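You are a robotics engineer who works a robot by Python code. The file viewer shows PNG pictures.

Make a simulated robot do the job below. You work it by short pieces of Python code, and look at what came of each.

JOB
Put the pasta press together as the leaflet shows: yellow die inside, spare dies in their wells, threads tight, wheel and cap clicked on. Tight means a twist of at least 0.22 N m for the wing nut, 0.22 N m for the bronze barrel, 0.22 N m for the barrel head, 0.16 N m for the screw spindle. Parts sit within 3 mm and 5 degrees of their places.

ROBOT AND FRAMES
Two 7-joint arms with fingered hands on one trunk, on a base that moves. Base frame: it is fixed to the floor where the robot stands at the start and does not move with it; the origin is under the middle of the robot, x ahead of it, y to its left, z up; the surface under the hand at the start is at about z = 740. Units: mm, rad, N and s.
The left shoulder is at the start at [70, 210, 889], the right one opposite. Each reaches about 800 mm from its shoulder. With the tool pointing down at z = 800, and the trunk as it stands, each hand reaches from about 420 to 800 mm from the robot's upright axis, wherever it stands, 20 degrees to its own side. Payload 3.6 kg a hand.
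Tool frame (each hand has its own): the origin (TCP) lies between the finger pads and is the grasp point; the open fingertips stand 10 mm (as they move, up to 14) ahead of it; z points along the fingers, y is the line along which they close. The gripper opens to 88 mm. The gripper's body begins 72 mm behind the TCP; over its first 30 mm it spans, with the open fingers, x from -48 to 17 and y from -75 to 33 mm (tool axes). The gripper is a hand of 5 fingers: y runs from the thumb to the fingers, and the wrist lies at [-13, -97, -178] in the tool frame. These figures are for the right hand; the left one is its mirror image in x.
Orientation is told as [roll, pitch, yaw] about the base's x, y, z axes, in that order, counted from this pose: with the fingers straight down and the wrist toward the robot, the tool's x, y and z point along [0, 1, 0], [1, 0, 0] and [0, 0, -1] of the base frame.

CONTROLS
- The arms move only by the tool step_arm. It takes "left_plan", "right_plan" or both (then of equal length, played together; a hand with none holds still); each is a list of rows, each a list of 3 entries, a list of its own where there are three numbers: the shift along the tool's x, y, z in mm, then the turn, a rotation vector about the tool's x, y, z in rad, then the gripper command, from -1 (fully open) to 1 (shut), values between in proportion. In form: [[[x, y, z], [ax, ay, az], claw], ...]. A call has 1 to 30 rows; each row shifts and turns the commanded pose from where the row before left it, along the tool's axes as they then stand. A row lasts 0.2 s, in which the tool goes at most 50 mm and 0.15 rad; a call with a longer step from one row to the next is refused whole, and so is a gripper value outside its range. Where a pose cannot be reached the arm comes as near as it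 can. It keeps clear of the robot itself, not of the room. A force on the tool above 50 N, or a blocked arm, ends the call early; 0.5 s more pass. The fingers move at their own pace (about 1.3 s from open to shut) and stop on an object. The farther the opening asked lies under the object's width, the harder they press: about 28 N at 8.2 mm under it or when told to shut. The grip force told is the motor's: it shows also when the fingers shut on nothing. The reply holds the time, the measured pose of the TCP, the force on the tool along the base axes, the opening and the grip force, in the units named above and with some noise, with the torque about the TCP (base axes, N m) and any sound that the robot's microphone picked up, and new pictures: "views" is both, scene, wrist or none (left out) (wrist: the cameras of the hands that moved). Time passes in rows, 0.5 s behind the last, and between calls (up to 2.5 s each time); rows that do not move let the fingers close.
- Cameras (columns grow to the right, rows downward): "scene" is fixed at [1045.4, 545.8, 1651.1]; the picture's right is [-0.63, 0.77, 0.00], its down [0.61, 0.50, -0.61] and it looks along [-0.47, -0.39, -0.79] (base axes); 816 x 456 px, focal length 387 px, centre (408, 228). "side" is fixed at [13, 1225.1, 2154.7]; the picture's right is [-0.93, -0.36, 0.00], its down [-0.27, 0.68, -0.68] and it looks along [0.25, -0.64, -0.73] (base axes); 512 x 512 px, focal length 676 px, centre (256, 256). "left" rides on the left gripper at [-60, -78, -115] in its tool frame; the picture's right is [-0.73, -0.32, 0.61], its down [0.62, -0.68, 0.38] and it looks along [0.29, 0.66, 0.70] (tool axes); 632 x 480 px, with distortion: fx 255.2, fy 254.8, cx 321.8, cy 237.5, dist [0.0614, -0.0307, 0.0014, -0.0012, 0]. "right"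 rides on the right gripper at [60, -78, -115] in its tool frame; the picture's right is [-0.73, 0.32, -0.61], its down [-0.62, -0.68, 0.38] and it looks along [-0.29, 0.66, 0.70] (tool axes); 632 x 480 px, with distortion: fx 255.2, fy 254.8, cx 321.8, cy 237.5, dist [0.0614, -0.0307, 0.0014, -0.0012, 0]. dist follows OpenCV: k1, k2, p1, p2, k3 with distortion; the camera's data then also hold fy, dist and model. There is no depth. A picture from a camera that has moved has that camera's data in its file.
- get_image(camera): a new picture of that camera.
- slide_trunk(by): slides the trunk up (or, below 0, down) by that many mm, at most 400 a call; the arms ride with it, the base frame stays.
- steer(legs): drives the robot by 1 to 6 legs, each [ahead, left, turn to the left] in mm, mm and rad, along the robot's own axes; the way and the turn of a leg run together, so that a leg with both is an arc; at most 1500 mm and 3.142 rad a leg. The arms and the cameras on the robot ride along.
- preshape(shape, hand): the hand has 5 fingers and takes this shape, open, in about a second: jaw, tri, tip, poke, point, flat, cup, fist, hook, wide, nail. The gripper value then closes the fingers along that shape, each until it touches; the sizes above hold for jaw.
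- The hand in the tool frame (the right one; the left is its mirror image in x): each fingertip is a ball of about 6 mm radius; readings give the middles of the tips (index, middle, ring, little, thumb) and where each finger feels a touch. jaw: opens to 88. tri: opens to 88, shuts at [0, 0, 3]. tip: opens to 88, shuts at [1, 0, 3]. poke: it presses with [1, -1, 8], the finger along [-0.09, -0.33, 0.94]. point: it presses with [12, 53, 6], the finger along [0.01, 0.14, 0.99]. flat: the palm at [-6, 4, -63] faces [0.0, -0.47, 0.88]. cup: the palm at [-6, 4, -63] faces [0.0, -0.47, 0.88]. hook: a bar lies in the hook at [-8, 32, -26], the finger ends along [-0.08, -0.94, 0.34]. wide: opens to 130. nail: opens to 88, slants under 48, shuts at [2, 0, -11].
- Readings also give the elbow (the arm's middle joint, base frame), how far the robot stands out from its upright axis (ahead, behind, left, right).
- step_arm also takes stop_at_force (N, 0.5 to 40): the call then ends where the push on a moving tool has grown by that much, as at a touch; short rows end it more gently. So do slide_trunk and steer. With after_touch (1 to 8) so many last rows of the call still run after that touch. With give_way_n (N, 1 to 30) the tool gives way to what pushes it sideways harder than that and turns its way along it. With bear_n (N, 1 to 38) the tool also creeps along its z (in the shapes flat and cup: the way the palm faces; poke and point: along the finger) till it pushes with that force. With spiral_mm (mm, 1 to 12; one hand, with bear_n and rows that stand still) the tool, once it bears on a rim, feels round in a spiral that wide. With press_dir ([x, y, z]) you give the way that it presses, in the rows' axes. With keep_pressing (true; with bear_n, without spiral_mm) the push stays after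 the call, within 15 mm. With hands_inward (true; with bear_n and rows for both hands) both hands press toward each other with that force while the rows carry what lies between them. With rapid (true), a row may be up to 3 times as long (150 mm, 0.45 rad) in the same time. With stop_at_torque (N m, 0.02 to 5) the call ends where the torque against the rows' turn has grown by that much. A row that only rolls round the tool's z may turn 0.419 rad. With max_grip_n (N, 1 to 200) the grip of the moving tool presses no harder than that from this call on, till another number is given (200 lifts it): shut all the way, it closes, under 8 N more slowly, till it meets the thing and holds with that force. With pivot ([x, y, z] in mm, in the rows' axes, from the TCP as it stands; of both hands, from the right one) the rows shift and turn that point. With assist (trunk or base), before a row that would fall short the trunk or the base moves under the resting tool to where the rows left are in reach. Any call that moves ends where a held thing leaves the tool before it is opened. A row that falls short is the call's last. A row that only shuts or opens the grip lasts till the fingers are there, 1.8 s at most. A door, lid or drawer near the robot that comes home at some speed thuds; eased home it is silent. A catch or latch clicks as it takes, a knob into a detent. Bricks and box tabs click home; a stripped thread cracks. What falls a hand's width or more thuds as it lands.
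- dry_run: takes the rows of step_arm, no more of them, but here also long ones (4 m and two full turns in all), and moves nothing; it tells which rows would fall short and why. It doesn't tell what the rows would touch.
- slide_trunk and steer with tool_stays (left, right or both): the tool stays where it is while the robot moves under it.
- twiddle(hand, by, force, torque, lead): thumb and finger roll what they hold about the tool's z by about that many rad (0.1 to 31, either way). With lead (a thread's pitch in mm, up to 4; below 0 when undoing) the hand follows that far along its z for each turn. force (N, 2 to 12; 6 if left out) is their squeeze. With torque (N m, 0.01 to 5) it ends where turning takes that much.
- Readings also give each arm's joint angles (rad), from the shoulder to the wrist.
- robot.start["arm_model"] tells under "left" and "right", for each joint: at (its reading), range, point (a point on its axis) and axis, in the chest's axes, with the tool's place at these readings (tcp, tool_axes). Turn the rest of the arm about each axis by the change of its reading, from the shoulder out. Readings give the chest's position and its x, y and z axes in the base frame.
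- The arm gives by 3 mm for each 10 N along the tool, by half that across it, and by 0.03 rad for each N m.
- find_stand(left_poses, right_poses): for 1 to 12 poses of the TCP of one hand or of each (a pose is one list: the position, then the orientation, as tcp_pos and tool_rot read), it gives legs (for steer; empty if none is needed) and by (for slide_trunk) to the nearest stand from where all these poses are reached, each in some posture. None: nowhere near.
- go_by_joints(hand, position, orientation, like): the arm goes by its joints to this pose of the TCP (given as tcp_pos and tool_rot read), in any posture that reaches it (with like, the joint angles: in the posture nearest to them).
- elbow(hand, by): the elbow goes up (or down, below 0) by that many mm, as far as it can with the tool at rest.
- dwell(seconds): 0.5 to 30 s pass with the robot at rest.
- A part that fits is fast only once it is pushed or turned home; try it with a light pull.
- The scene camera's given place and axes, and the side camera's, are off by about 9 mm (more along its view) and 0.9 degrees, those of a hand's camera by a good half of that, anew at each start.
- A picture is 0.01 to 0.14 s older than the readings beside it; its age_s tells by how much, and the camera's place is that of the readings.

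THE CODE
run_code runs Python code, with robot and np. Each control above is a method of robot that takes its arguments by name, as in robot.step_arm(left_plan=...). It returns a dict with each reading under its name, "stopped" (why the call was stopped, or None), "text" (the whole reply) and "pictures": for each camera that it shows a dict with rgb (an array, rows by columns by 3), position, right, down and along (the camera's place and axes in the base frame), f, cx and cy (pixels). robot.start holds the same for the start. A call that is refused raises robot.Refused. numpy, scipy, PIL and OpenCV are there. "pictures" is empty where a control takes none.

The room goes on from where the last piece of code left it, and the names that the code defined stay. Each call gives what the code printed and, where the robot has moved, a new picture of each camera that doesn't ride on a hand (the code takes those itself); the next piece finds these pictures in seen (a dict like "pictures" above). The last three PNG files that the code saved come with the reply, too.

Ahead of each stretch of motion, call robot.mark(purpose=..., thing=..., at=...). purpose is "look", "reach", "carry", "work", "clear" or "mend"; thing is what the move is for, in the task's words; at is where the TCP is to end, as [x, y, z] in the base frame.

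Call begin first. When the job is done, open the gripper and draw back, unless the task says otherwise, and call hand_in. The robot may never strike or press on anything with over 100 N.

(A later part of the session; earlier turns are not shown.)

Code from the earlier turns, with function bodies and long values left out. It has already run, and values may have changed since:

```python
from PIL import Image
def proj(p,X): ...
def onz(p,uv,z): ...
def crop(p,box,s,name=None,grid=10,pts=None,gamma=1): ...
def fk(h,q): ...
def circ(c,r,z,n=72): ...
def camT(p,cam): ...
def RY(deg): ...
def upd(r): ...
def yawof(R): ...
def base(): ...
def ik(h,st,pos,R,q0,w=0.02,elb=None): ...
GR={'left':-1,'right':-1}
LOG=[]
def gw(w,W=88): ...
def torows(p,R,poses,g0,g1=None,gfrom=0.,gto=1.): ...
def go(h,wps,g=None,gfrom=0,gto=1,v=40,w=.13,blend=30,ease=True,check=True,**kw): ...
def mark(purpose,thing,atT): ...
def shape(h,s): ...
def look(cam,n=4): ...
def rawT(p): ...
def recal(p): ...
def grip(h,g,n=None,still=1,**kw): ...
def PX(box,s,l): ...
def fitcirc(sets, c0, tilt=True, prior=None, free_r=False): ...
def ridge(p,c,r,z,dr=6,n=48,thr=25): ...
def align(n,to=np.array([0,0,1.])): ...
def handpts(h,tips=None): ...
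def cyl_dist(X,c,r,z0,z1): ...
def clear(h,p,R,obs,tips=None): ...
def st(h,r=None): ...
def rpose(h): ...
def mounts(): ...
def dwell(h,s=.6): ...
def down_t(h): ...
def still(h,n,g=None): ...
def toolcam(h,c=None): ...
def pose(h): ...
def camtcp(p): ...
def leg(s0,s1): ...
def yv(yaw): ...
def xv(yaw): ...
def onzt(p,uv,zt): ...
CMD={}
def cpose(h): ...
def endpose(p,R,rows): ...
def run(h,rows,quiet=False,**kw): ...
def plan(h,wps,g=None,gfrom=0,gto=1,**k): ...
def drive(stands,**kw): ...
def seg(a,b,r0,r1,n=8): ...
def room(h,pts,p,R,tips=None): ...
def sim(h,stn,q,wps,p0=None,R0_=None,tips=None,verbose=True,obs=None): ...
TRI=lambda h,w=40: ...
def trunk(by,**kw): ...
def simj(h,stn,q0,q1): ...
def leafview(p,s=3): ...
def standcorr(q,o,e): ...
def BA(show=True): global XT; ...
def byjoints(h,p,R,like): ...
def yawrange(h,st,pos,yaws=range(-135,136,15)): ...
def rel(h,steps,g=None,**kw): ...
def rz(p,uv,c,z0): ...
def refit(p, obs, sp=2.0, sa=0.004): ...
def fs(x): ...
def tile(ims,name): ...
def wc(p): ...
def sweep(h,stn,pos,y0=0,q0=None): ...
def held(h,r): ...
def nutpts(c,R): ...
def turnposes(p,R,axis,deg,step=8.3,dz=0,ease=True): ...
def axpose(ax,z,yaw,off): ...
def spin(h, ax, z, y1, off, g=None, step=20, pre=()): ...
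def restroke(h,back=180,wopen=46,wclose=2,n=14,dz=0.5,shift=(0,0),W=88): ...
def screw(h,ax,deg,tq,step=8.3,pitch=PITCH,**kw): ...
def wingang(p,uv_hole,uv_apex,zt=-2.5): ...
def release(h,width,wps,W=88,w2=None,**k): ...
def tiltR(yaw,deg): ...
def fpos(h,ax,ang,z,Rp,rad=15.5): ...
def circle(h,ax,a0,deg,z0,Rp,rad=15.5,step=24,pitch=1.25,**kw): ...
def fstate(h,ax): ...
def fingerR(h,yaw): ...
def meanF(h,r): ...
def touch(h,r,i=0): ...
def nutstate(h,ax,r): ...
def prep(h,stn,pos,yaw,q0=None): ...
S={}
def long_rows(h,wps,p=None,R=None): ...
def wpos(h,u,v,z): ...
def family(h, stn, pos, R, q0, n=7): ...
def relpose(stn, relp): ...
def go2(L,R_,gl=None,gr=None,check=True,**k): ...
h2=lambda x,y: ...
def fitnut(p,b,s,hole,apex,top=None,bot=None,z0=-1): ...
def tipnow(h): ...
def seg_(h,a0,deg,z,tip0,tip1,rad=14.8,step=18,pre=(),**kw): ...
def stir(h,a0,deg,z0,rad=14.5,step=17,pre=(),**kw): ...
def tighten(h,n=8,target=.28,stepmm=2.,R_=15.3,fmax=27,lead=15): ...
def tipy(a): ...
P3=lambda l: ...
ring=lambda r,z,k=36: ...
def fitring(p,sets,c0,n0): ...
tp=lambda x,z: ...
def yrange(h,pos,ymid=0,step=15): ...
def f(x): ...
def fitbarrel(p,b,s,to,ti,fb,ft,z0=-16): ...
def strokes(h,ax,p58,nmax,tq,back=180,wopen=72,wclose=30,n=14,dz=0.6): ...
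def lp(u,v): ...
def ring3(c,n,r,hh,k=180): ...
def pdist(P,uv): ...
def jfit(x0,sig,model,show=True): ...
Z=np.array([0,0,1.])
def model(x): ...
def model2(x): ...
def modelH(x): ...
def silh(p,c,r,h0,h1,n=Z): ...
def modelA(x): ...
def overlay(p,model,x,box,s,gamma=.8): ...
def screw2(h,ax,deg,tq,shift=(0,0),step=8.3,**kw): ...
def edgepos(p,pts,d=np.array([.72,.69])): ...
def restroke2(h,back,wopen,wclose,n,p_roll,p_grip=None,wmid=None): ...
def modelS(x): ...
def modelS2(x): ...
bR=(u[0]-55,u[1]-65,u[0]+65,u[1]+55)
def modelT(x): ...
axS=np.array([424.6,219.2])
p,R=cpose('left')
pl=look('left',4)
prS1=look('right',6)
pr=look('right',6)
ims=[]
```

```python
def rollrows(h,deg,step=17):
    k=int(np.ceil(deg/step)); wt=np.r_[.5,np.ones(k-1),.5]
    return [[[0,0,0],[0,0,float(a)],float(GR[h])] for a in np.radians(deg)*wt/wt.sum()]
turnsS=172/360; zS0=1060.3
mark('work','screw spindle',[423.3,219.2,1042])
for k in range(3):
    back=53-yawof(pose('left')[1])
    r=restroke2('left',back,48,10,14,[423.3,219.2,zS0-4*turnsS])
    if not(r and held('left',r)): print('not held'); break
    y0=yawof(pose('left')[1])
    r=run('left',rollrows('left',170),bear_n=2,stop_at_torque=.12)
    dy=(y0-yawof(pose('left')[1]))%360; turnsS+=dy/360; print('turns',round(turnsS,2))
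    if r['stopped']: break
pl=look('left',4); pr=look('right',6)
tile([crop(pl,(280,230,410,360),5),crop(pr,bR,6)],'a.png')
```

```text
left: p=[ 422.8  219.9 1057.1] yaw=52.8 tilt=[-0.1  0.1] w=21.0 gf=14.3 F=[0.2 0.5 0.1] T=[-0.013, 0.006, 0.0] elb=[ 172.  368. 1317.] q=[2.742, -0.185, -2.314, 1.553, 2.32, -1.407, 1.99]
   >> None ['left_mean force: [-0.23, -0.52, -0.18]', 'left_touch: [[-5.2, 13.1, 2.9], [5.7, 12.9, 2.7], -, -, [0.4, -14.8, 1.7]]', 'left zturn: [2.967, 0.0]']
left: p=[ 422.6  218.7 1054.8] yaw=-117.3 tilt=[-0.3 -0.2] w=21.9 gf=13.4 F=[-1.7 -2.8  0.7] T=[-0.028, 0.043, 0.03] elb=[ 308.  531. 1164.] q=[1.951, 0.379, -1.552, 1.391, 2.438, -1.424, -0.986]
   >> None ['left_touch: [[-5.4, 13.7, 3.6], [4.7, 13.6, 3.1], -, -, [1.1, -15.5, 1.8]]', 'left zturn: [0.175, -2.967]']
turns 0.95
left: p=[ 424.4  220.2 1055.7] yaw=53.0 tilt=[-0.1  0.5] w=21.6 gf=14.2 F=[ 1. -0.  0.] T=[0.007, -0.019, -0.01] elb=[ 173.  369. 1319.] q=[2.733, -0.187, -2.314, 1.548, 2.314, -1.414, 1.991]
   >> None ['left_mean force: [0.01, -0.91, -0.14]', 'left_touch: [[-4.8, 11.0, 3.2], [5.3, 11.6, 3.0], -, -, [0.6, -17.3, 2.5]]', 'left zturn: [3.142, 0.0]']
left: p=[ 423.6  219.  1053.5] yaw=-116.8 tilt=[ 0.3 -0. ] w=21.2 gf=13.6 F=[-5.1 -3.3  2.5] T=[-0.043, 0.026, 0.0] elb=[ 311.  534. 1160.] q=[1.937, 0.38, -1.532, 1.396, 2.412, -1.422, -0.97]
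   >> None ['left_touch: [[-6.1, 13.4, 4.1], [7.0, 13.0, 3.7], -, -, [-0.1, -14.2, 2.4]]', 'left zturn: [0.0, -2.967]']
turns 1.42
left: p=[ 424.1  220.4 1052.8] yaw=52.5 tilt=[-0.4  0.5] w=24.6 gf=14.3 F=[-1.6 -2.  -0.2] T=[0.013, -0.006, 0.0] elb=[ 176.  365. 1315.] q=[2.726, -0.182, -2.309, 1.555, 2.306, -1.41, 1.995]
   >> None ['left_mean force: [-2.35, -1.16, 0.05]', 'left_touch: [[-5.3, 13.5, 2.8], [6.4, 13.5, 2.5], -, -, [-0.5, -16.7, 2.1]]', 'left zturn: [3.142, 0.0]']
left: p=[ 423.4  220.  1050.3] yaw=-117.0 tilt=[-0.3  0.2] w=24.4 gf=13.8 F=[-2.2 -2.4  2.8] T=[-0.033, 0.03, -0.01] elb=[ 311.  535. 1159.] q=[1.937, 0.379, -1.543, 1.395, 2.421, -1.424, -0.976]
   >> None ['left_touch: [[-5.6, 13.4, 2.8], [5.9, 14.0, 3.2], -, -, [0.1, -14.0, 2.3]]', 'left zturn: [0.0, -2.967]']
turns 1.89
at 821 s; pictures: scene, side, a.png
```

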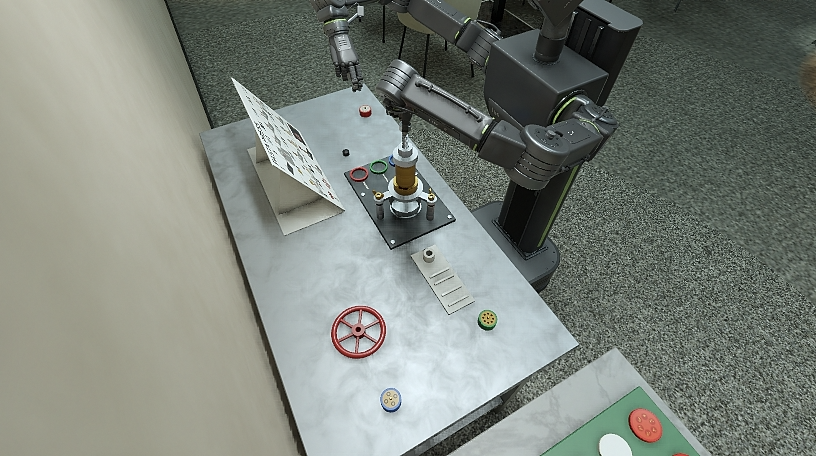

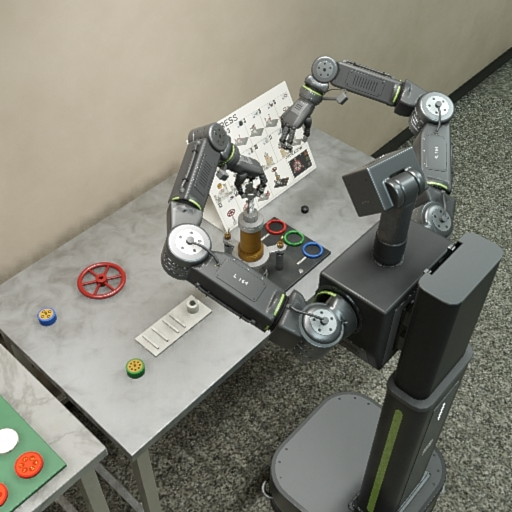

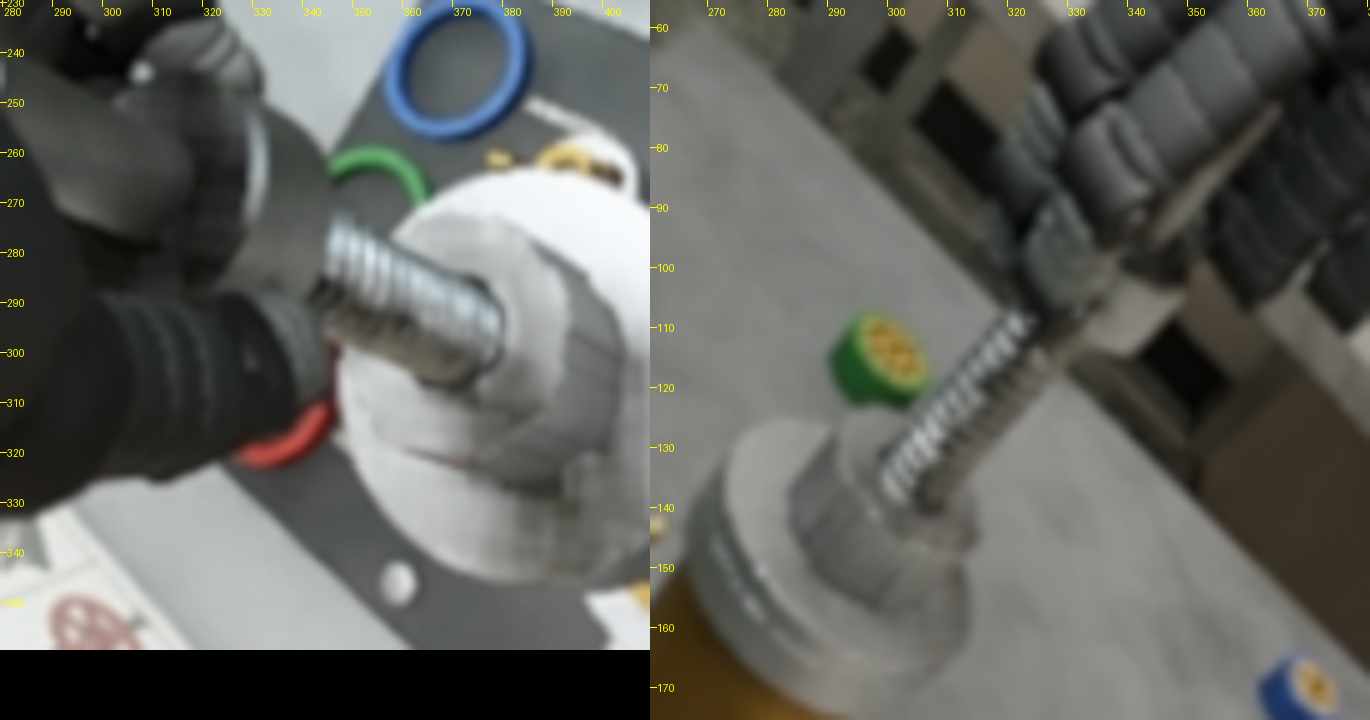

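```python
for k in range(8):
    back=53-yawof(pose('left')[1])
    r=restroke2('left',back,48,10,14,[423.0,218.8,zS0+.7-4*turnsS])
    if not(r and held('left',r)): print('not held'); break
    y0=yawof(pose('left')[1])
    r=run('left',rollrows('left',170,17 if turnsS<2.45 else 9),bear_n=2,stop_at_torque=.12)
    dy=(y0-yawof(pose('left')[1])+10)%360-10; turnsS+=dy/360; print('turns',round(turnsS,2))
    if r['stopped']: break
pl=look('left',4); pr=look('right',6)
tile([crop(pl,(280,230,410,360),5),crop(pr,bR,6)],'a.png')
```

```text
left: p=[ 422.9  219.3 1051.7] yaw=52.8 tilt=[-0.   0.1] w=23.4 gf=14.2 F=[-1.2 -1.4 -0.1] T=[-0.019, -0.007, 0.01] elb=[ 176.  371. 1315.] q=[2.721, -0.175, -2.297, 1.564, 2.293, -1.41, 2.016]
   >> None ['left_mean force: [-1.72, -0.8, -0.27]', 'left_touch: [[-5.7, 12.6, 2.7], [7.1, 12.3, 3.1], -, -, [0.1, -14.6, 2.5]]', 'left zturn: [2.967, 0.0]']
left: p=[ 423.1  219.3 1049.5] yaw=-117.2 tilt=[ 0.3 -0.2] w=23.3 gf=13.4 F=[ 0.2 -0.5  3.9] T=[-0.022, 0.002, 0.06] elb=[ 313.  534. 1155.] q=[1.923, 0.384, -1.52, 1.407, 2.398, -1.422, -0.97]
   >> None ['left_touch: [[-5.4, 14.3, 2.5], [6.4, 13.4, 3.3], -, -, [-0.8, -14.6, 2.0]]', 'left zturn: [0.175, -2.967]']
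turns 2.36
left: p=[ 424.2  219.5 1050.6] yaw=53.1 tilt=[-0.5  0.4] w=22.0 gf=13.6 F=[-1.  -1.   0.3] T=[0.037, -0.039, 0.02] elb=[ 175.  366. 1315.] q=[2.721, -0.188, -2.311, 1.553, 2.309, -1.408, 2.004]
   >> None ['left_mean force: [-1.6, -0.44, -0.13]', 'left_touch: [[-6.1, 12.9, 3.0], [6.2, 12.8, 2.9], -, -, [0.5, -14.8, 2.1]]', 'left zturn: [2.967, 0.0]']
left: p=[ 423.2  219.1 1048.1] yaw=-117.0 tilt=[-0.2 -0. ] w=22.5 gf=14.6 F=[-3.3 -0.8  2.8] T=[0.005, -0.041, 0.0] elb=[ 312.  531. 1156.] q=[1.918, 0.38, -1.522, 1.401, 2.4, -1.424, -0.967]
   >> None ['left_touch: [[-5.9, 14.3, 2.5], [6.3, 13.3, 2.5], -, -, [-0.2, -14.6, 2.5]]', 'left zturn: [0.175, -2.967]']
turns 2.84
left: p=[ 423.4  218.8 1047.9] yaw=53.1 tilt=[0.2 0.3] w=20.2 gf=14.3 F=[0.  0.2 0.3] T=[0.0, 0.0, 0.0] elb=[ 175.  368. 1314.] q=[2.714, -0.18, -2.297, 1.566, 2.288, -1.407, 2.03]
   >> None ['left_mean force: [0.43, 0.24, 0.2]', 'left_touch: [[-5.5, 11.6, 3.2], [7.8, 12.9, 4.2], -, -, [-0.2, -14.6, 2.5]]', 'left zturn: [3.142, 0.0]']
left: p=[ 422.9  218.8 1045.8] yaw=-117.4 tilt=[0.1 0. ] w=19.4 gf=14.5 F=[-2.7 -0.8  2.9] T=[-0.03, 0.021, 0.02] elb=[ 316.  533. 1153.] q=[1.908, 0.38, -1.513, 1.407, 2.386, -1.426, -0.969]
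   >> None ['left_touch: [[-7.2, 12.8, 4.1], [6.6, 13.5, 3.9], -, -, [0.0, -15.6, 3.6]]', 'left zturn: [0.175, -2.967]']
turns 3.31
left: p=[ 424.   218.7 1047.1] yaw=53.4 tilt=[-0.3  0.3] w=22.2 gf=13.7 F=[0.  0.2 0.2] T=[0.017, -0.015, -0.02] elb=[ 180.  366. 1314.] q=[2.712, -0.187, -2.302, 1.559, 2.299, -1.412, 2.025]
   >> None ['left_mean force: [-0.31, -0.08, 0.08]', 'left_touch: [[-6.1, 12.9, 2.7], [6.3, 13.6, 2.8], -, -, [0.6, -14.6, 3.4]]', 'left zturn: [3.142, 0.0]']
left: p=[ 422.1  219.9 1044.7] yaw=-116.8 tilt=[-0.1  0.3] w=21.9 gf=13.9 F=[-4.4  0.3  2. ] T=[-0.033, 0.03, 0.03] elb=[ 313.  534. 1148.] q=[1.902, 0.382, -1.506, 1.412, 2.375, -1.426, -0.951]
   >> None ['left_touch: [[-5.3, 14.8, 2.7], [6.5, 14.3, 2.5], -, -, [-0.4, -15.1, 2.6]]', 'left zturn: [0.175, -2.967]']
turns 3.78
left: p=[ 424.9  217.9 1044.1] yaw=52.9 tilt=[-0.   0.1] w=19.7 gf=9.8 F=[1.2 0.  0.5] T=[-0.028, -0.011, -0.02] elb=[ 182.  369. 1312.] q=[2.7, -0.175, -2.288, 1.564, 2.274, -1.41, 2.039]
   >> None ['left_mean force: [0.04, 0.42, 0.36]', 'left_touch: [[-5.9, 12.3, 2.7], [7.5, 14.0, 3.6], -, -, [0.9, -15.4, 3.2]]', 'left zturn: [3.142, 0.0]']
left: p=[ 423.2  216.9 1043.2] yaw=-30.9 tilt=[0.1 0.5] w=18.6 gf=13.5 F=[-1.1  0.   2.1] T=[0.05, 0.009, 0.12] elb=[ 228.  541. 1275.] q=[2.475, 0.4, -2.021, 1.923, 1.827, -0.871, 0.927]
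   >> stopped in row 11 (left hand): the torque grew by the amount asked; the commanded pose is now the measured one ['left_touch: [[-5.9, 10.5, 3.3], [6.6, 12.4, 3.3], -, -, [-2.9, -16.5, 3.3]]', 'left zturn: [1.571, -1.571]', 'stopped in row 11 (left hand): the torque grew by the amount asked; the commanded pose is now the measured one']
turns 4.02
at 867 s; pictures: scene, side, a.png
```

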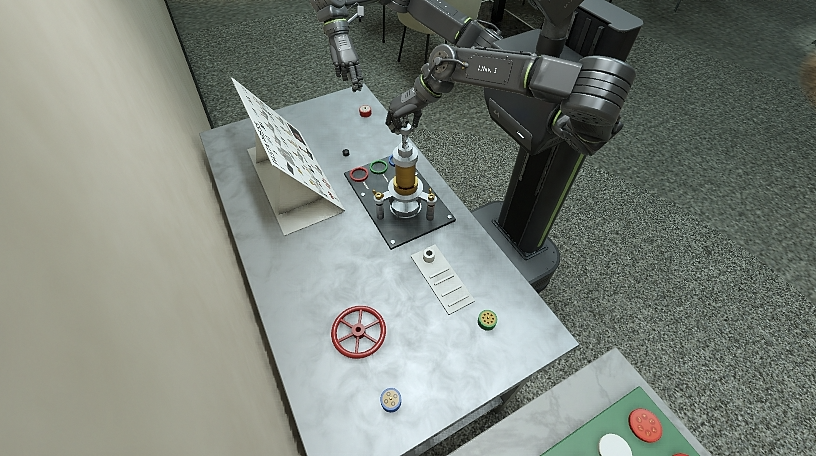

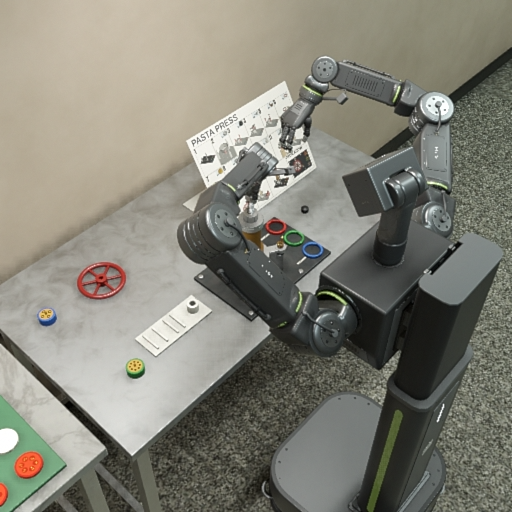

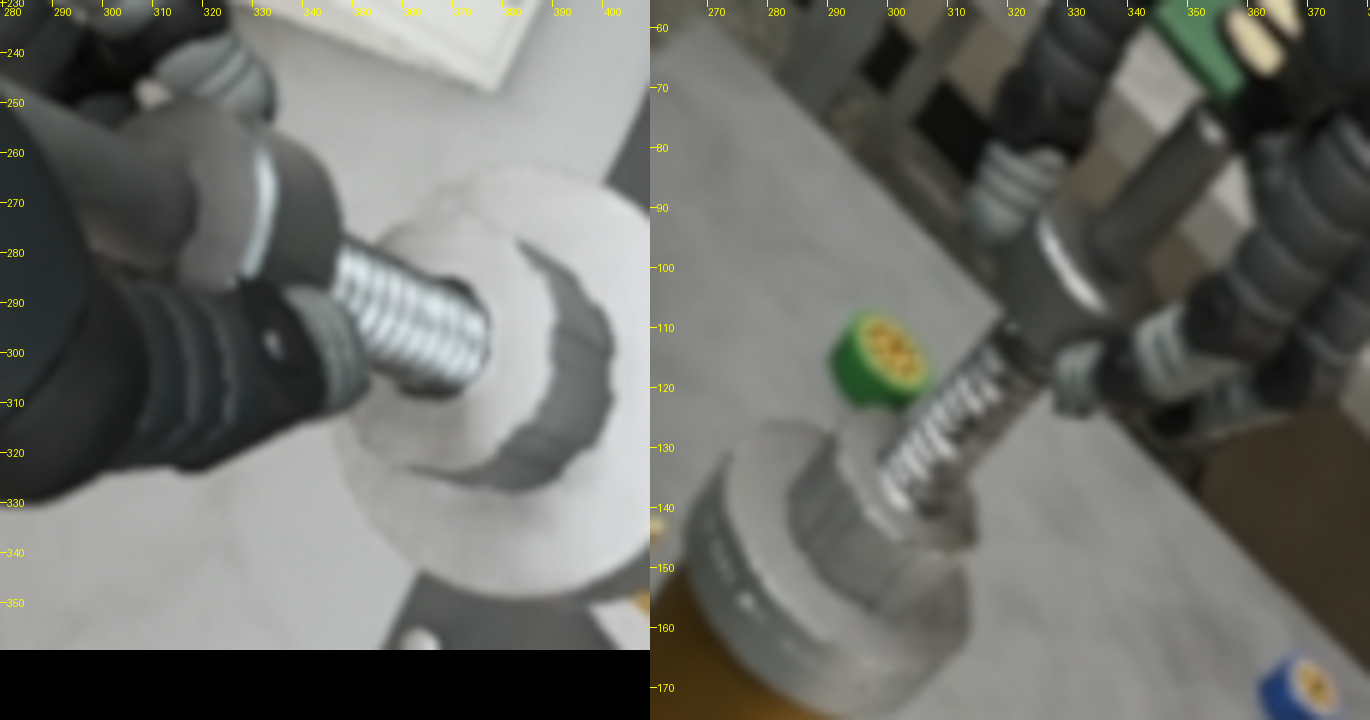

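```python
rows=still('left',1,gw(4))+[[[0,0,0],[0,0,float(np.radians(1.8))],gw(4)]]*22
y0=yawof(pose('left')[1])
r=run('left',rows,max_grip_n=24,stop_at_torque=.13); print('turned',y0-yawof(pose('left')[1]),S['left_fingertips'])
```

```text
left: p=[ 422.5  215.3 1043.8] yaw=-39.2 tilt=[-0.1  0.4] w=16.4 gf=23.9 F=[-3.6 -1.5  0.6] T=[-0.002, -0.076, 0.28] elb=[ 237.  556. 1258.] q=[2.41, 0.447, -1.967, 1.911, 1.864, -0.86, 0.735]
   >> stopped in row 7 (left hand): the torque grew by the amount asked; the commanded pose is now the measured one ['left_touch: [[-5.8, 11.0, 3.1], [6.8, 13.0, 3.6], -, -, [-1.8, -16.0, 1.5]]', 'left zturn: [1.396, -1.745]', 'stopped in row 7 (left hand): the torque grew by the amount asked; the commanded pose is now the measured one']
turned 8.391758041109828 [[-7.7, 13.0, 2.5], [7.9, 16.8, 3.9], [21.8, -3.2, -55.3], [31.0, -5.5, -59.8], [-0.7, -18.4, 2.4]]
at 870 s; pictures: scene, side
```

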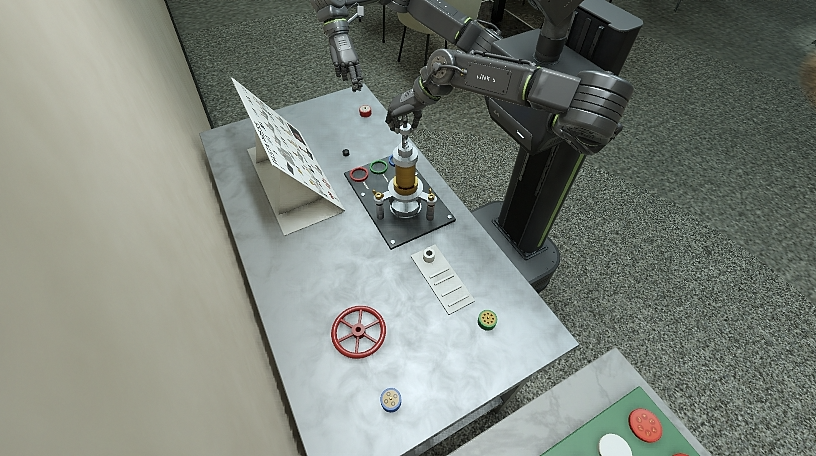

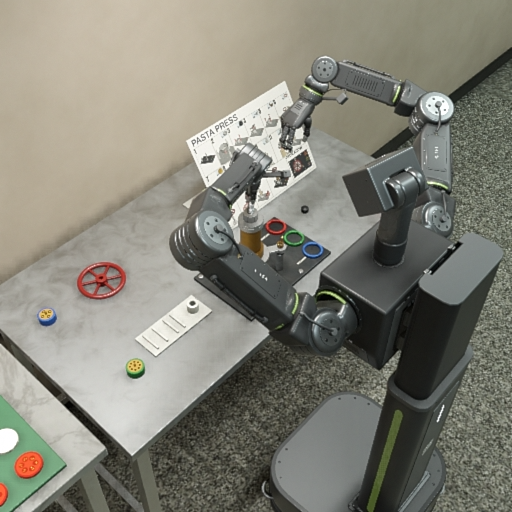

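```python
def views(X0,rad,n=8):
    res=[]
    for i,p in enumerate(LOG):
        X=np.array(X0,float)+rad*np.array([[1,0,0],[-1,0,0],[0,1,0],[0,-1,0]]); d=((X-p['position'])@p['along'])/np.linalg.norm(X-p['position'],axis=1)
        if d.min()<=.55: continue
        uv=proj(p,X); H,W=p['rgb'].shape[:2]
        if (uv<0).any() or (uv[:,0]>W).any() or (uv[:,1]>H).any(): continue
        res.append((round(np.ptp(uv,axis=0).max()),i,p['t'],uv.mean(0).round().astype(int)))
    res.sort(key=lambda x:-x[0]); return res
res=views((711.7,515.9,752),40)
good=[]
for a,i,t,c in res:
    im=np.asarray(LOG[i]['rgb']).astype(int); s=a//2; sub=im[max(0,c[1]-s):c[1]+s,max(0,c[0]-s):c[0]+s]
    red=((sub[...,0]-sub[...,1])>35).mean()
    if red>.12: good.append((a,i,t,c))
print(good[:12])
ims=[]
for a,i,t,c in good[:6]:
    s=int(a*1.0); ims.append(crop(LOG[i],(c[0]-s,c[1]-s,c[0]+s,c[1]+s),4,grid=20).resize((540,540),Image.LANCZOS))
tile(ims[:3],'a.png'); tile(ims[3:],'b.png')
```

```text
[(76, 145, 566.4, array([451, 145])), (73, 144, 561.8, array([453, 151])), (58, 122, 477.3, array([239,  82])), (57, 121, 475.9, array([240,  82])), (53, 120, 473.8, array([257,  96])), (52, 117, 467.0, array([279,  96])), (52, 118, 470.1, array([278,  99])), (50, 25, 84.0, array([147, 382])), (50, 119, 472.2, array([286, 107])), (50, 168, 669.4, array([421, 433])), (50, 170, 670.5, array([421, 433])), (50, 172, 670.5, array([421, 433]))]
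at 870 s; pictures: a.png, b.png
```

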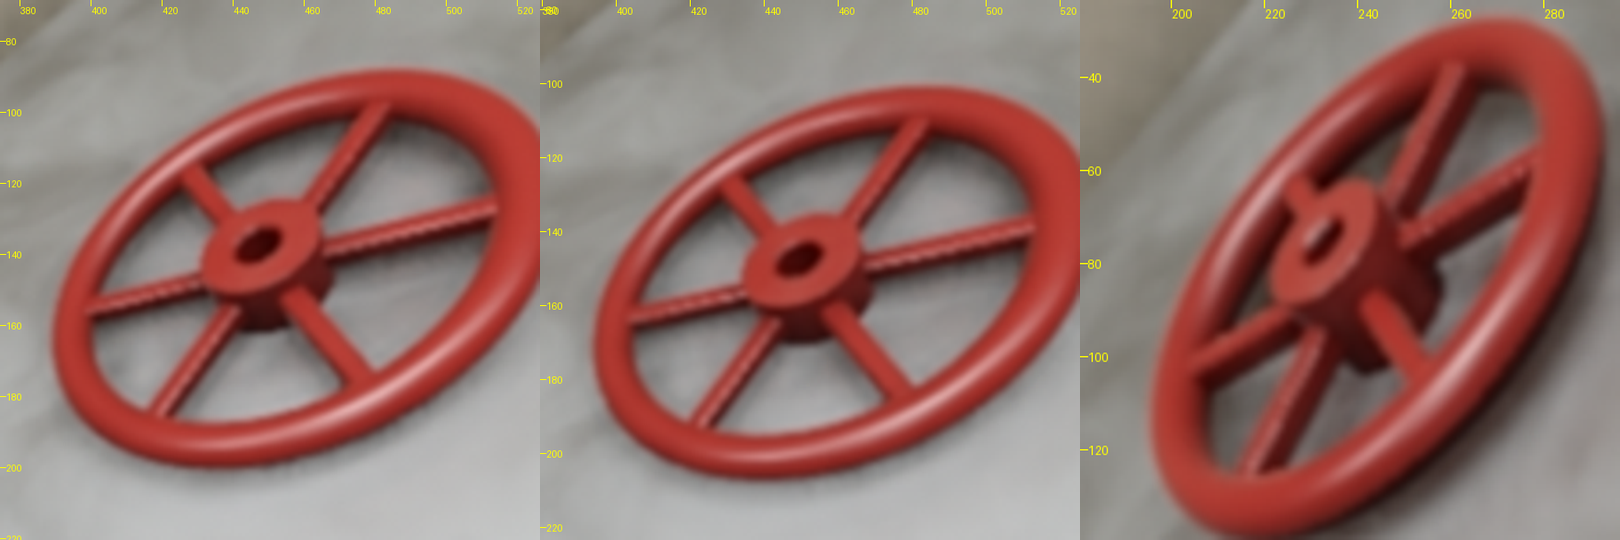

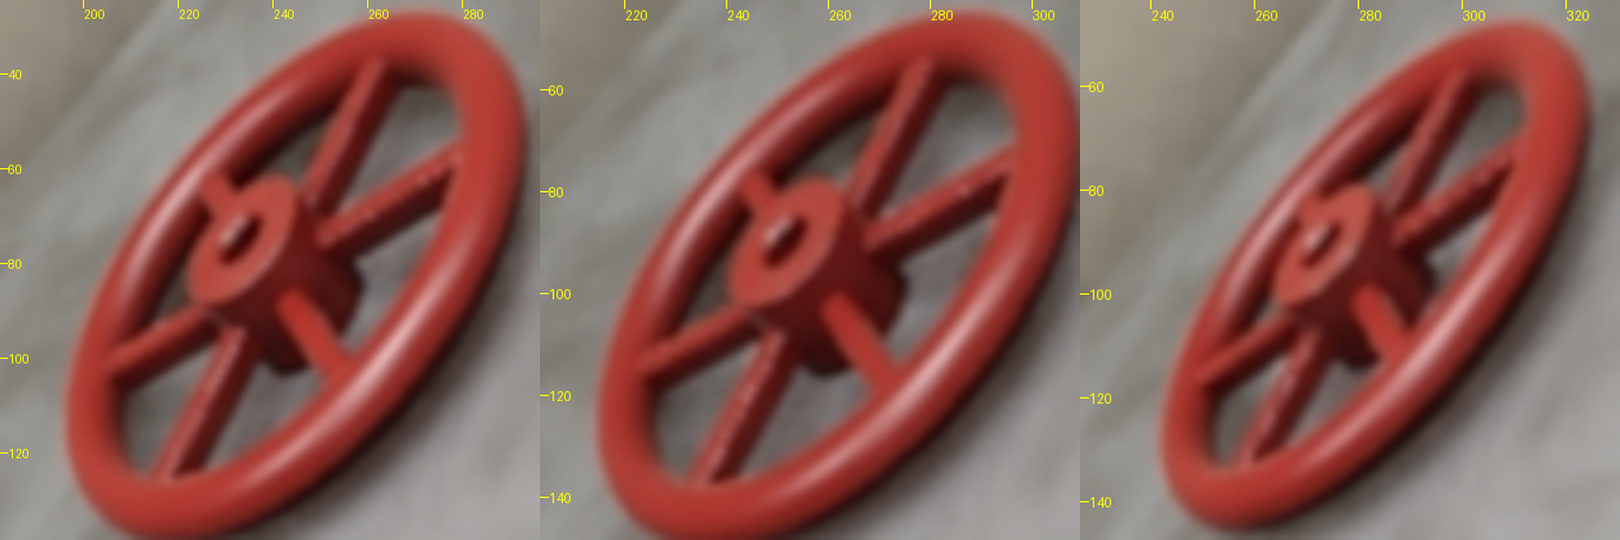

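```python
crop(LOG[145],(380,80,540,210),8,'a.png',gamma=.8); crop(LOG[122],(188,20,302,148),8,'b.png',gamma=.7)
```

```text
at 870 s; pictures: a.png, b.png
```

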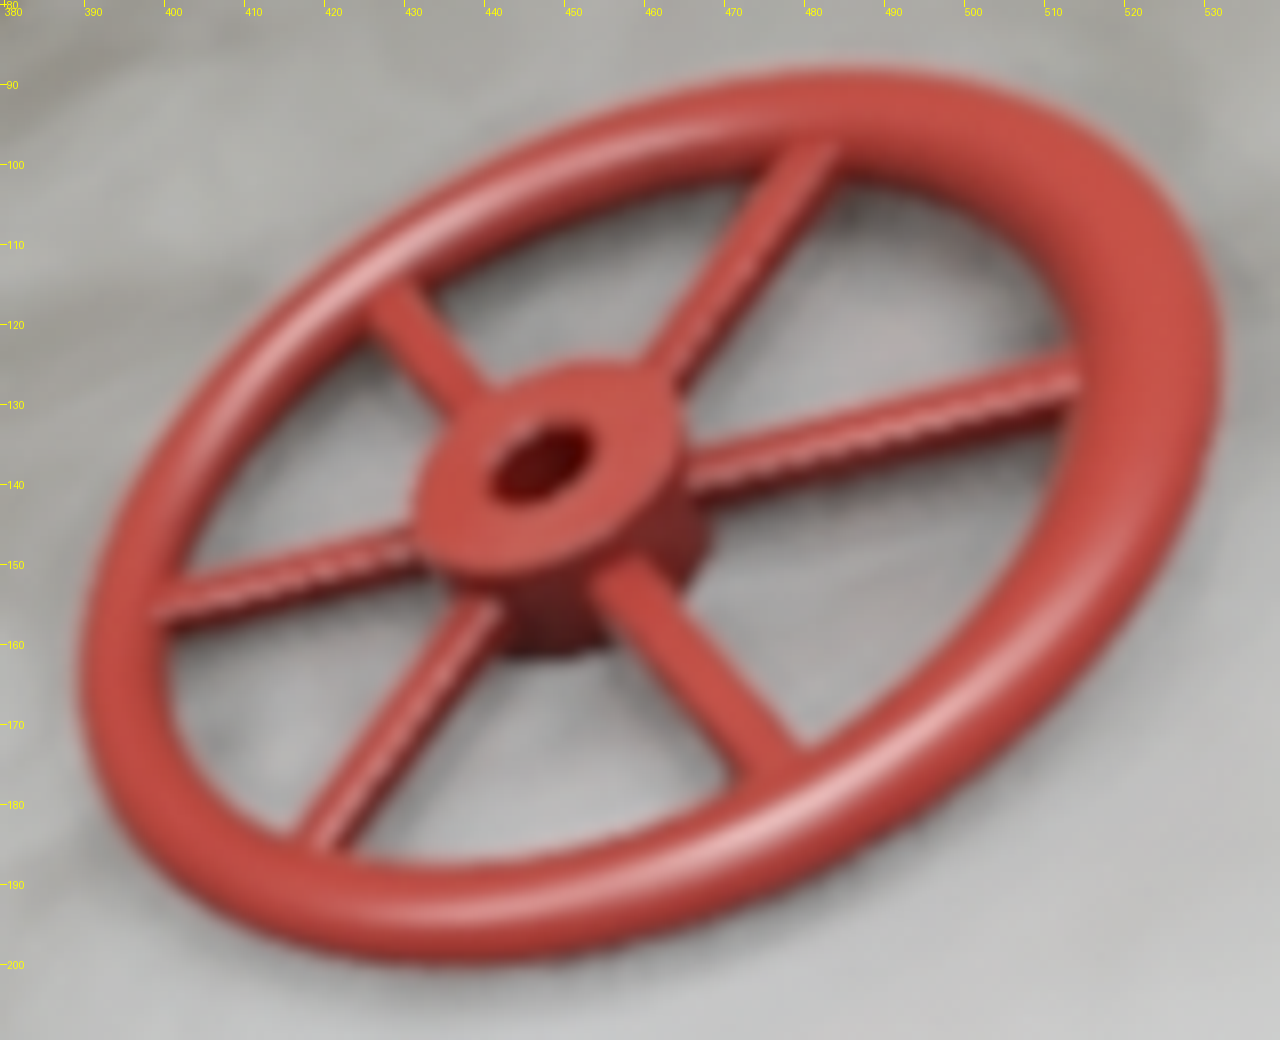

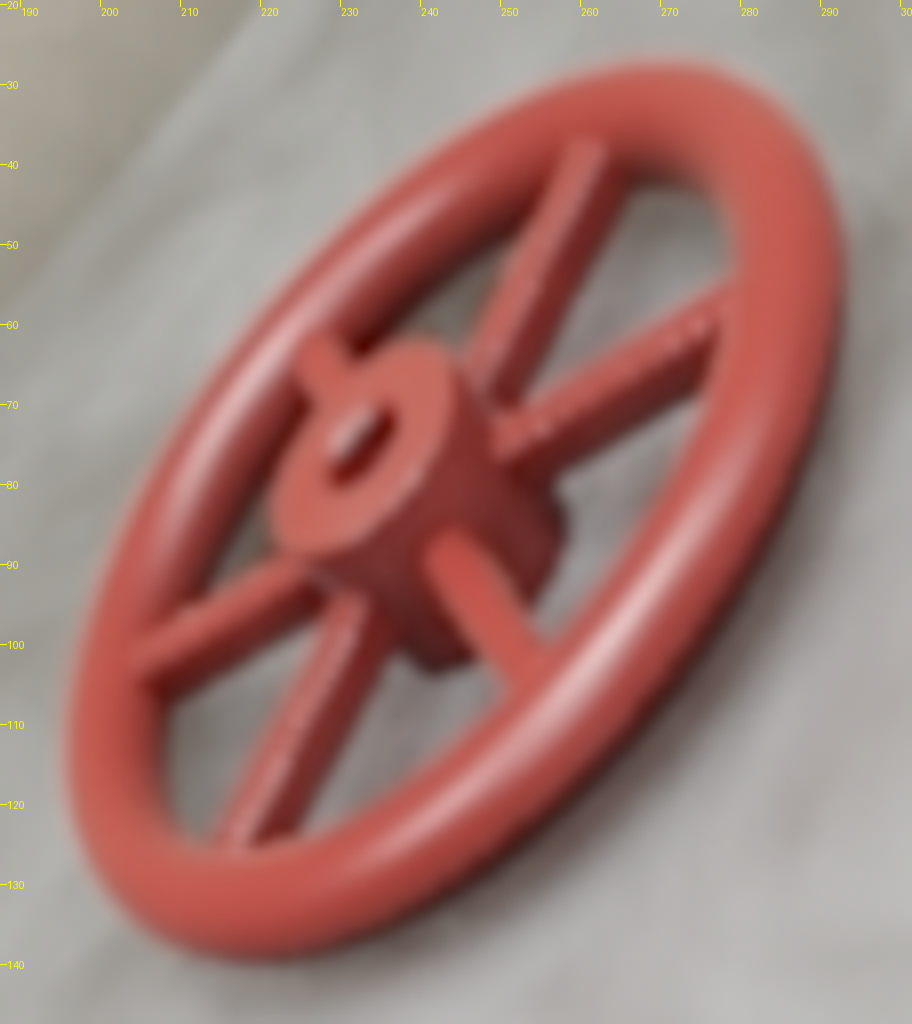

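```python
q1,q2=LOG[145],LOG[122]; b1=(380,80,540,210); b2=(188,20,302,148)
w_top1=PX(b1,8,[(600,358),(530,370),(460,415),(413,500),(435,555),(490,574),(580,545),(660,485),(686,420)])
w_hole1=PX(b1,8,[(565,421),(515,440),(487,480),(515,507),(570,488),(598,448)])
w_bot1=PX(b1,8,[(715,525),(695,580),(600,650),(540,660)])
w_top2=PX(b2,8,[(415,338),(370,355),(300,430),(268,500),(295,553),(360,530),(430,455),(455,380)])
w_hole2=PX(b2,8,[(378,405),(335,435),(328,485),(370,470),(395,425)])
w_bot2=PX(b2,8,[(568,520),(545,590),(470,660),(435,675)])
w_out1=PX(b1,8,[(850,63),(1050,105),(1190,240),(1225,380),(1150,610),(950,820),(700,935),(450,968),(200,890),(78,670),(150,435),(350,230),(600,110)])
w_in1=PX(b1,8,[(700,183),(900,182),(1030,255),(1050,510),(950,640),(650,828),(450,864),(220,795),(165,660),(250,450),(560,222)])
w_out2=PX(b2,8,[(670,55),(800,125),(848,280),(790,510),(630,750),(430,910),(260,962),(110,890),(62,740),(130,490),(300,265),(500,110)])
w_in2=PX(b2,8,[(660,183),(725,215),(690,440),(600,590),(420,775),(200,845),(165,760),(440,275)])
def torus_out(p,c,n,Rr,rr,sgn):
    P=ring3(c,n,Rr,0); T=np.gradient(P,axis=0); V=P-p['position']; N=np.cross(T,V); N/=np.linalg.norm(N,axis=1)[:,None]
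    N*=np.sign(((P-c)*N).sum(1).mean()); return P+sgn*rr*N
def modelW(x):
    c=np.array([x['a'],x['l'],739.5]); o=np.array([x['oa'],x['ol'],x['oz']]); m=[]
    for q,cc,t,ho,bo,ou,i_ in((q1,c,w_top1,w_hole1,w_bot1,w_out1,w_in1),(q2,c+o,w_top2,w_hole2,w_bot2,w_out2,w_in2)):
        m+=[(q,t,ring3(cc,Z,x['rh'],x['h'])),(q,ho,ring3(cc,Z,x['ri'],x['h'])),(q,bo,ring3(cc,Z,x['rh'],0)),(q,ou,torus_out(q,cc+[0,0,x['zr']],Z,x['R'],x['r'],1)),(q,i_,torus_out(q,cc+[0,0,x['zr']],Z,x['R'],x['r'],-1))]
    return m
xW=jfit(dict(a=711.7,l=515.9,oa=0,ol=0,oz=0,rh=15,ri=6.3,h=22,zr=11,R=60,r=6),dict(oa=4,ol=4,oz=3),modelW)
cW=np.array([xW['a'],xW['l']])
for z in (752,753.5,755):
    A=onz(q1,PX(b1,8,[(810,148),(1075,368),(775,765),(315,840),(165,597),(392,295)]),z)
    d=A[:,:2]-cW; print(z,np.degrees(np.arctan2(d[:,1],d[:,0])).round(1),np.linalg.norm(d,axis=1).round(1),A[:,:2].mean(0).round(1))
A=onz(q1,PX(b1,8,[(595,580),(640,555),(735,765),(795,740)]),753.5); print(A.round(1))
```

```text
a=714.04±0.24  l=514.19±0.11  oa=0.77±0.85  ol=1.91±0.18  oz=-1.28±0.42  rh=16.16±0.13  ri=6.47±0.15  h=20.61±0.24  zr=10.14±0.25  R=60.66±0.12  r=6.42±0.07 | rms px 0.57
752 [ -58.6 -119.   179.7  121.1   59.4   -0.6] [54.4 53.8 53.6 53.4 53.4 52.6] [714.2 513.8]
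753.5 [ -59.7 -120.4  179.5  122.2   60.9   -0.3] [53.1 53.9 54.7 54.  52.6 50.9] [712.8 514.1]
755 [ -60.9 -121.9  179.2  123.3   62.3   -0. ] [51.9 54.  55.7 54.7 51.8 49.2] [711.4 514.4]
[[697.9 516.8 753.5]
 [697.4 511.3 753.5]
 [662.2 517.8 753.5]
 [661.  511.6 753.5]]
at 870 s; pictures: none, as the robot has not moved
```

```python
for y in (30,-30):
    print(y,robot.dry_run(left_plan=long_rows('left',[((423,217,1100),-39),((600,450,1000),y),((714,514.5,820),y),((714,514.5,757),y)]))['text'][:420])
b0=base(); print(b0)
for cz in (1053,1000,950,900):
  for y in (30,-30):
    stn=(b0[0],b0[1],b0[2],cz); q=np.array(S['left_joint angles'])
    for P in ([423,217,1100],[600,450,950],[714,514.5,757]): q,e,pts,m=ik('left',stn,np.array(P,float),RY(y),q,w=.05)
    q2=q
    for P in ([600,450,950],[423,217,1105]): q2,e2,pts2,m2=ik('left',stn,np.array(P,float),RY(y),q2,w=.05)
    print(cz,y,round(e,1),q.round(2),m.min().round(2),'| press',round(e2,1),q2.round(2),m2.min().round(2))
```

```text
30 every row is in reach
left fingertips at the last pose, as now bent (base frame): [[870.0, 209.0, 754.0], [871.0, 225.0, 753.0], [850.0, 235.0, 812.0], [847.0, 245.0, 816.0], [838.0, 211.0, 755.0]]
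-30 left hand would fall short: row 3, 4 (row 3: the arm is stretched; short by 31.0 mm and 0.0 rad; no clear posture reaches the last pose from here; it does with the base 100.0 mm ahead and 0.0 to the left; with assist the robot looks for a place from which the rows are in reach)
left fingertips at the last pose, as now bent (base frame): [[858.0, 200.0, 754.0], [872.0, 207.0, 753.0], [871.0, 230.0, 812.0], [878.0, 238
[ -31.76  234.45    0.17 1051.7 ]
1053 30 0.2 [ 1.52  0.18 -2.42  0.41  1.83 -0.74  0.93] 0.15 | press 0.0 [ 2.69  0.03 -2.11  1.6   2.08 -1.4   1.73] 0.01
1053 -30 16.3 [ 1.38  0.3  -1.71  0.2   2.21 -0.82 -0.86] 0.16 | press 0.0 [ 2.37  0.44 -1.76  1.8   1.83 -1.14  0.87] 0.28
1000 30 0.1 [ 1.69  0.23 -2.5   0.59  1.87 -0.77  0.98] 0.06 | press 0.0 [ 2.82 -0.04 -2.22  1.45  2.26 -1.41  1.54] 0.0
1000 -30 10.2 [ 1.47  0.3  -1.74  0.2   2.2  -0.91 -0.81] 0.16 | press 0.0 [ 2.47  0.4  -1.77  1.64  1.98 -1.2   0.74] 0.22
950 30 0.1 [ 1.8   0.23 -2.54  0.64  1.94 -0.82  0.95] 0.02 | press 0.0 [ 2.96 -0.19 -2.45  1.26  2.55 -1.41  1.27] 0.0
950 -30 7.6 [ 1.56  0.3  -1.76  0.2   2.19 -1.   -0.77] 0.16 | press 0.0 [ 2.53  0.34 -1.76  1.47  2.08 -1.28  0.63] 0.13
900 30 0.0 [ 1.88  0.22 -2.57  0.63  2.02 -0.89  0.88] 0.0 | press 21.5 [ 2.97 -0.18 -2.48  1.15  2.59 -1.41  1.17] 0.0
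900 -30 8.1 [ 1.64  0.3  -1.77  0.2   2.17 -1.07 -0.73] 0.16 | press 0.0 [ 2.57  0.27 -1.74  1.25  2.15 -1.39  0.52] 0.02
at 870 s; pictures: scene, side
```

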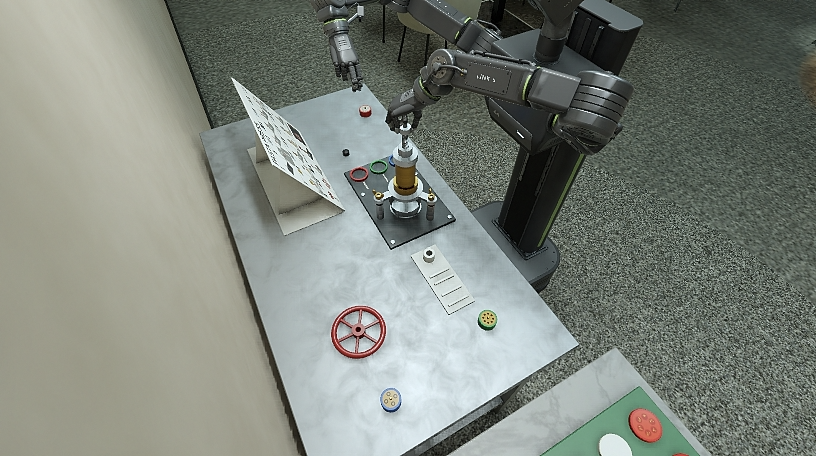

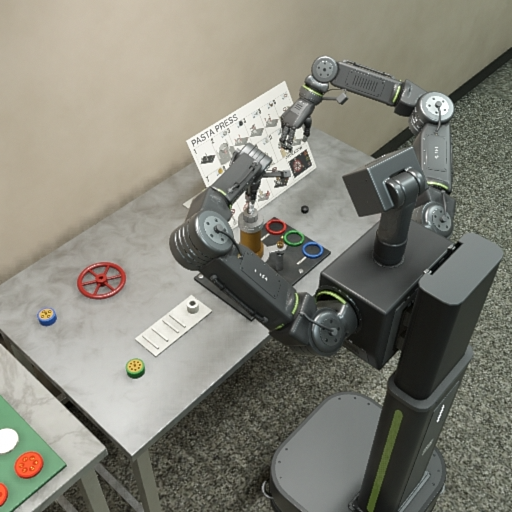

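```python
p,R=cpose('left')
mark('clear','screw spindle',[p[0],p[1],1105])
r=run('left',still('left',1,gw(48)),quiet=True)
mark('reach','red wheel',[712.5,513.5,805])
r=go('left',[((p[0],p[1]+1,1115),-39),((520,340,1090),-12),((690,495,870),28),((712.3,513.5,805),30)],g=gw(70),gfrom=.3,blend=30,v=42)
shape('left','tip')
pl=look('left',6)
P=np.r_[circ(cW,16.2,760.1,24),circ(cW,6.4,760.1,12),np.concatenate([[[cW[0]+r_*np.cos(a),cW[1]+r_*np.sin(a),753.5] for r_ in range(20,55,5)] for a in np.radians(np.arange(0,360,60))])]
crop(pl,(240,180,480,400),4,'a.png',pts=proj(pl,P))
```

```text
left: p=[716.3 512.  805. ] yaw=29.9 tilt=[ 0.1 -0.2] w=70.5 gf=0.1 F=[ 0.4  0.5 -0.6] T=[0.004, -0.009, -0.02] elb=[ 339.  506. 1044.] q=[1.592, 0.284, -2.091, 0.559, 1.489, -0.881, 0.977]
   >> None ['left zturn: [0.698, -0.175]']
left: p=[716.2 512.1 805.2] yaw=29.9 tilt=[ 0.1 -0.2] w=83.4 gf=0.1 F=[0.4 0.4 0.1] T=[-0.032, -0.002, 0.01] elb=[ 339.  506. 1044.] q=[1.593, 0.284, -2.091, 0.559, 1.489, -0.881, 0.977]
[[-0.6, 49.0, 1.8], [7.0, -3.4, -35.5], [21.1, -6.0, -47.2], [30.7, -7.2, -52.6], [0.2, -50.5, 1.3]]
at 877 s; pictures: scene, side, a.png
```

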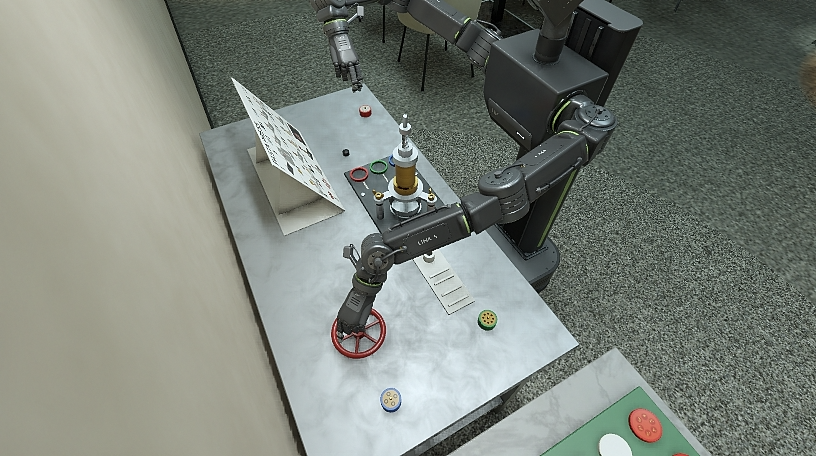

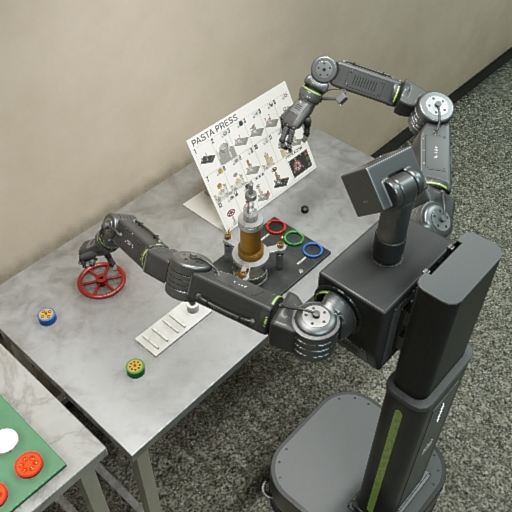

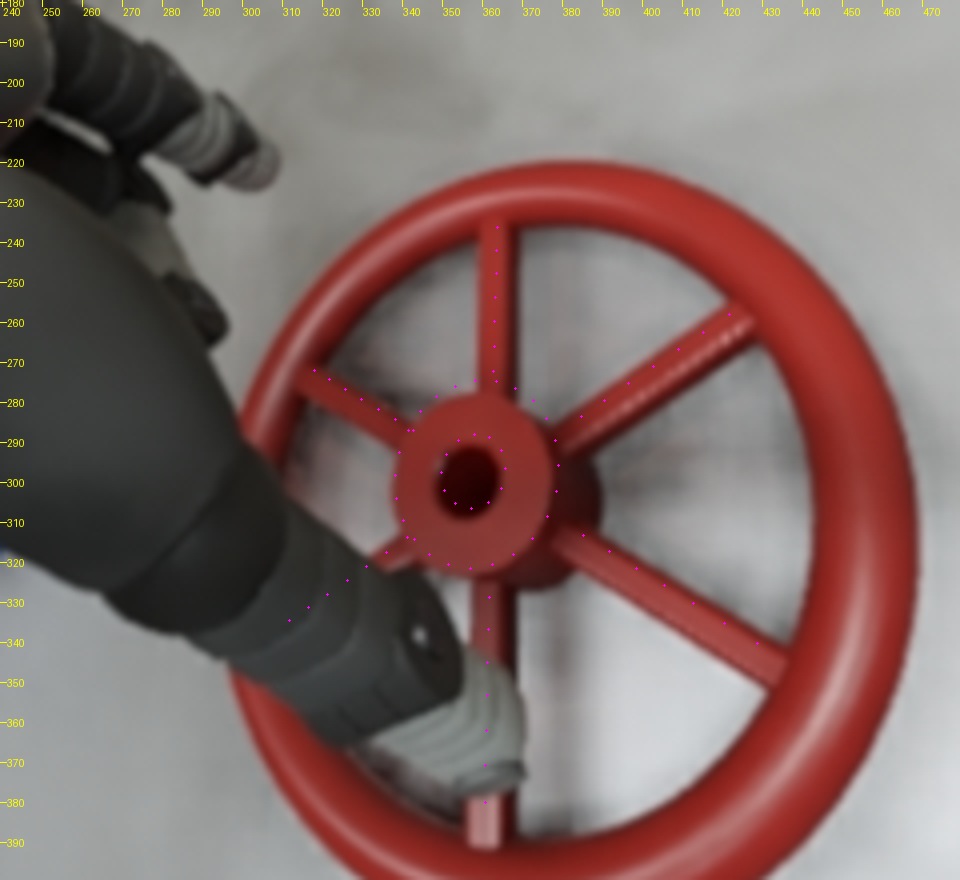

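```python
b=(240,180,480,400)
t=PX(b,4,[(475,391),(425,410),(392,480),(405,545),(455,578),(520,555),(553,480),(530,415)])
ho=PX(b,4,[(472,446),(442,465),(435,495),(462,520),(492,503),(501,472)])
ou=PX(b,4,[(570,158),(720,190),(850,310),(915,500),(900,680),(830,820),(400,215),(280,335),(255,760),(340,865)])
i_=PX(b,4,[(570,226),(690,265),(790,400),(812,530),(740,730),(620,820),(400,275),(320,360)])
def modelW2(x):
    cc=np.array([x['a'],x['l'],x['z']]); q=pl
    return [(q,t,ring3(cc,Z,16.16,20.6)),(q,ho,ring3(cc,Z,6.47,20.6)),(q,ou,torus_out(q,cc+[0,0,10.2],Z,60.66,6.42,1)),(q,i_,torus_out(q,cc+[0,0,10.2],Z,60.66,6.42,-1))]
x=jfit(dict(a=714,l=514,z=739.5),dict(z=1.5),modelW2)
A=onz(pl,PX(b,4,[(494,225),(735,312),(780,670),(484,840),(305,372)]),x['z']+14); d=A[:,:2]-[x['a'],x['l']]; print(np.degrees(np.arctan2(d[:,1],d[:,0])).round(1))
for uv in PX(b,4,[(253,165),(487,752)]): print(onzt(pl,uv,1.5)[1].round(1))
print(camtcp(pl)[0].round(1),pose('left')[0].round(1),cpose('left')[0].round(1))
```

```text
a=712.50±0.10  l=516.04±0.14  z=738.54±0.27 | rms px 0.88
[  -0.6  -59.3 -119.3 -178.7   59.1]
[-1.5 47.3  1.5]
[ -0.7 -52.    1.5]
[716.9 512.3 805.6] [716.2 512.1 805.2] [713.5 513.1 805.1]
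at 877 s; pictures: none, as the robot has not moved
```

```python
CMD.pop('left',None); p,R=cpose('left'); tg=p+[-5.1,3.9,-50.3]
mark('reach','red wheel',tg)
r=go('left',[((tg[0],tg[1],p[2]-18),30.2),(tg,30.2)],g=gw(50),gto=.55,v=14,blend=8)
pl=look('left',6)
crop(pl,(240,190,420,370),5,'a.png')
print(S['left_fingertips'])
```

```text
left: p=[711.  518.2 754.4] yaw=30.1 tilt=[0.  0.1] w=48.4 gf=0.1 F=[0.1 0.8 0. ] T=[0.004, -0.009, -0.01] elb=[ 335.  501. 1012.] q=[1.491, 0.265, -2.08, 0.499, 1.449, -0.813, 1.0]
   >> None ['left zturn: [0.524, -0.175]']
[[0.7, 29.5, 3.5], [7.5, -3.4, -39.3], [20.9, -6.1, -46.4], [30.6, -7.1, -51.3], [-0.6, -32.5, 2.4]]
at 879 s; pictures: scene, side, a.png
```

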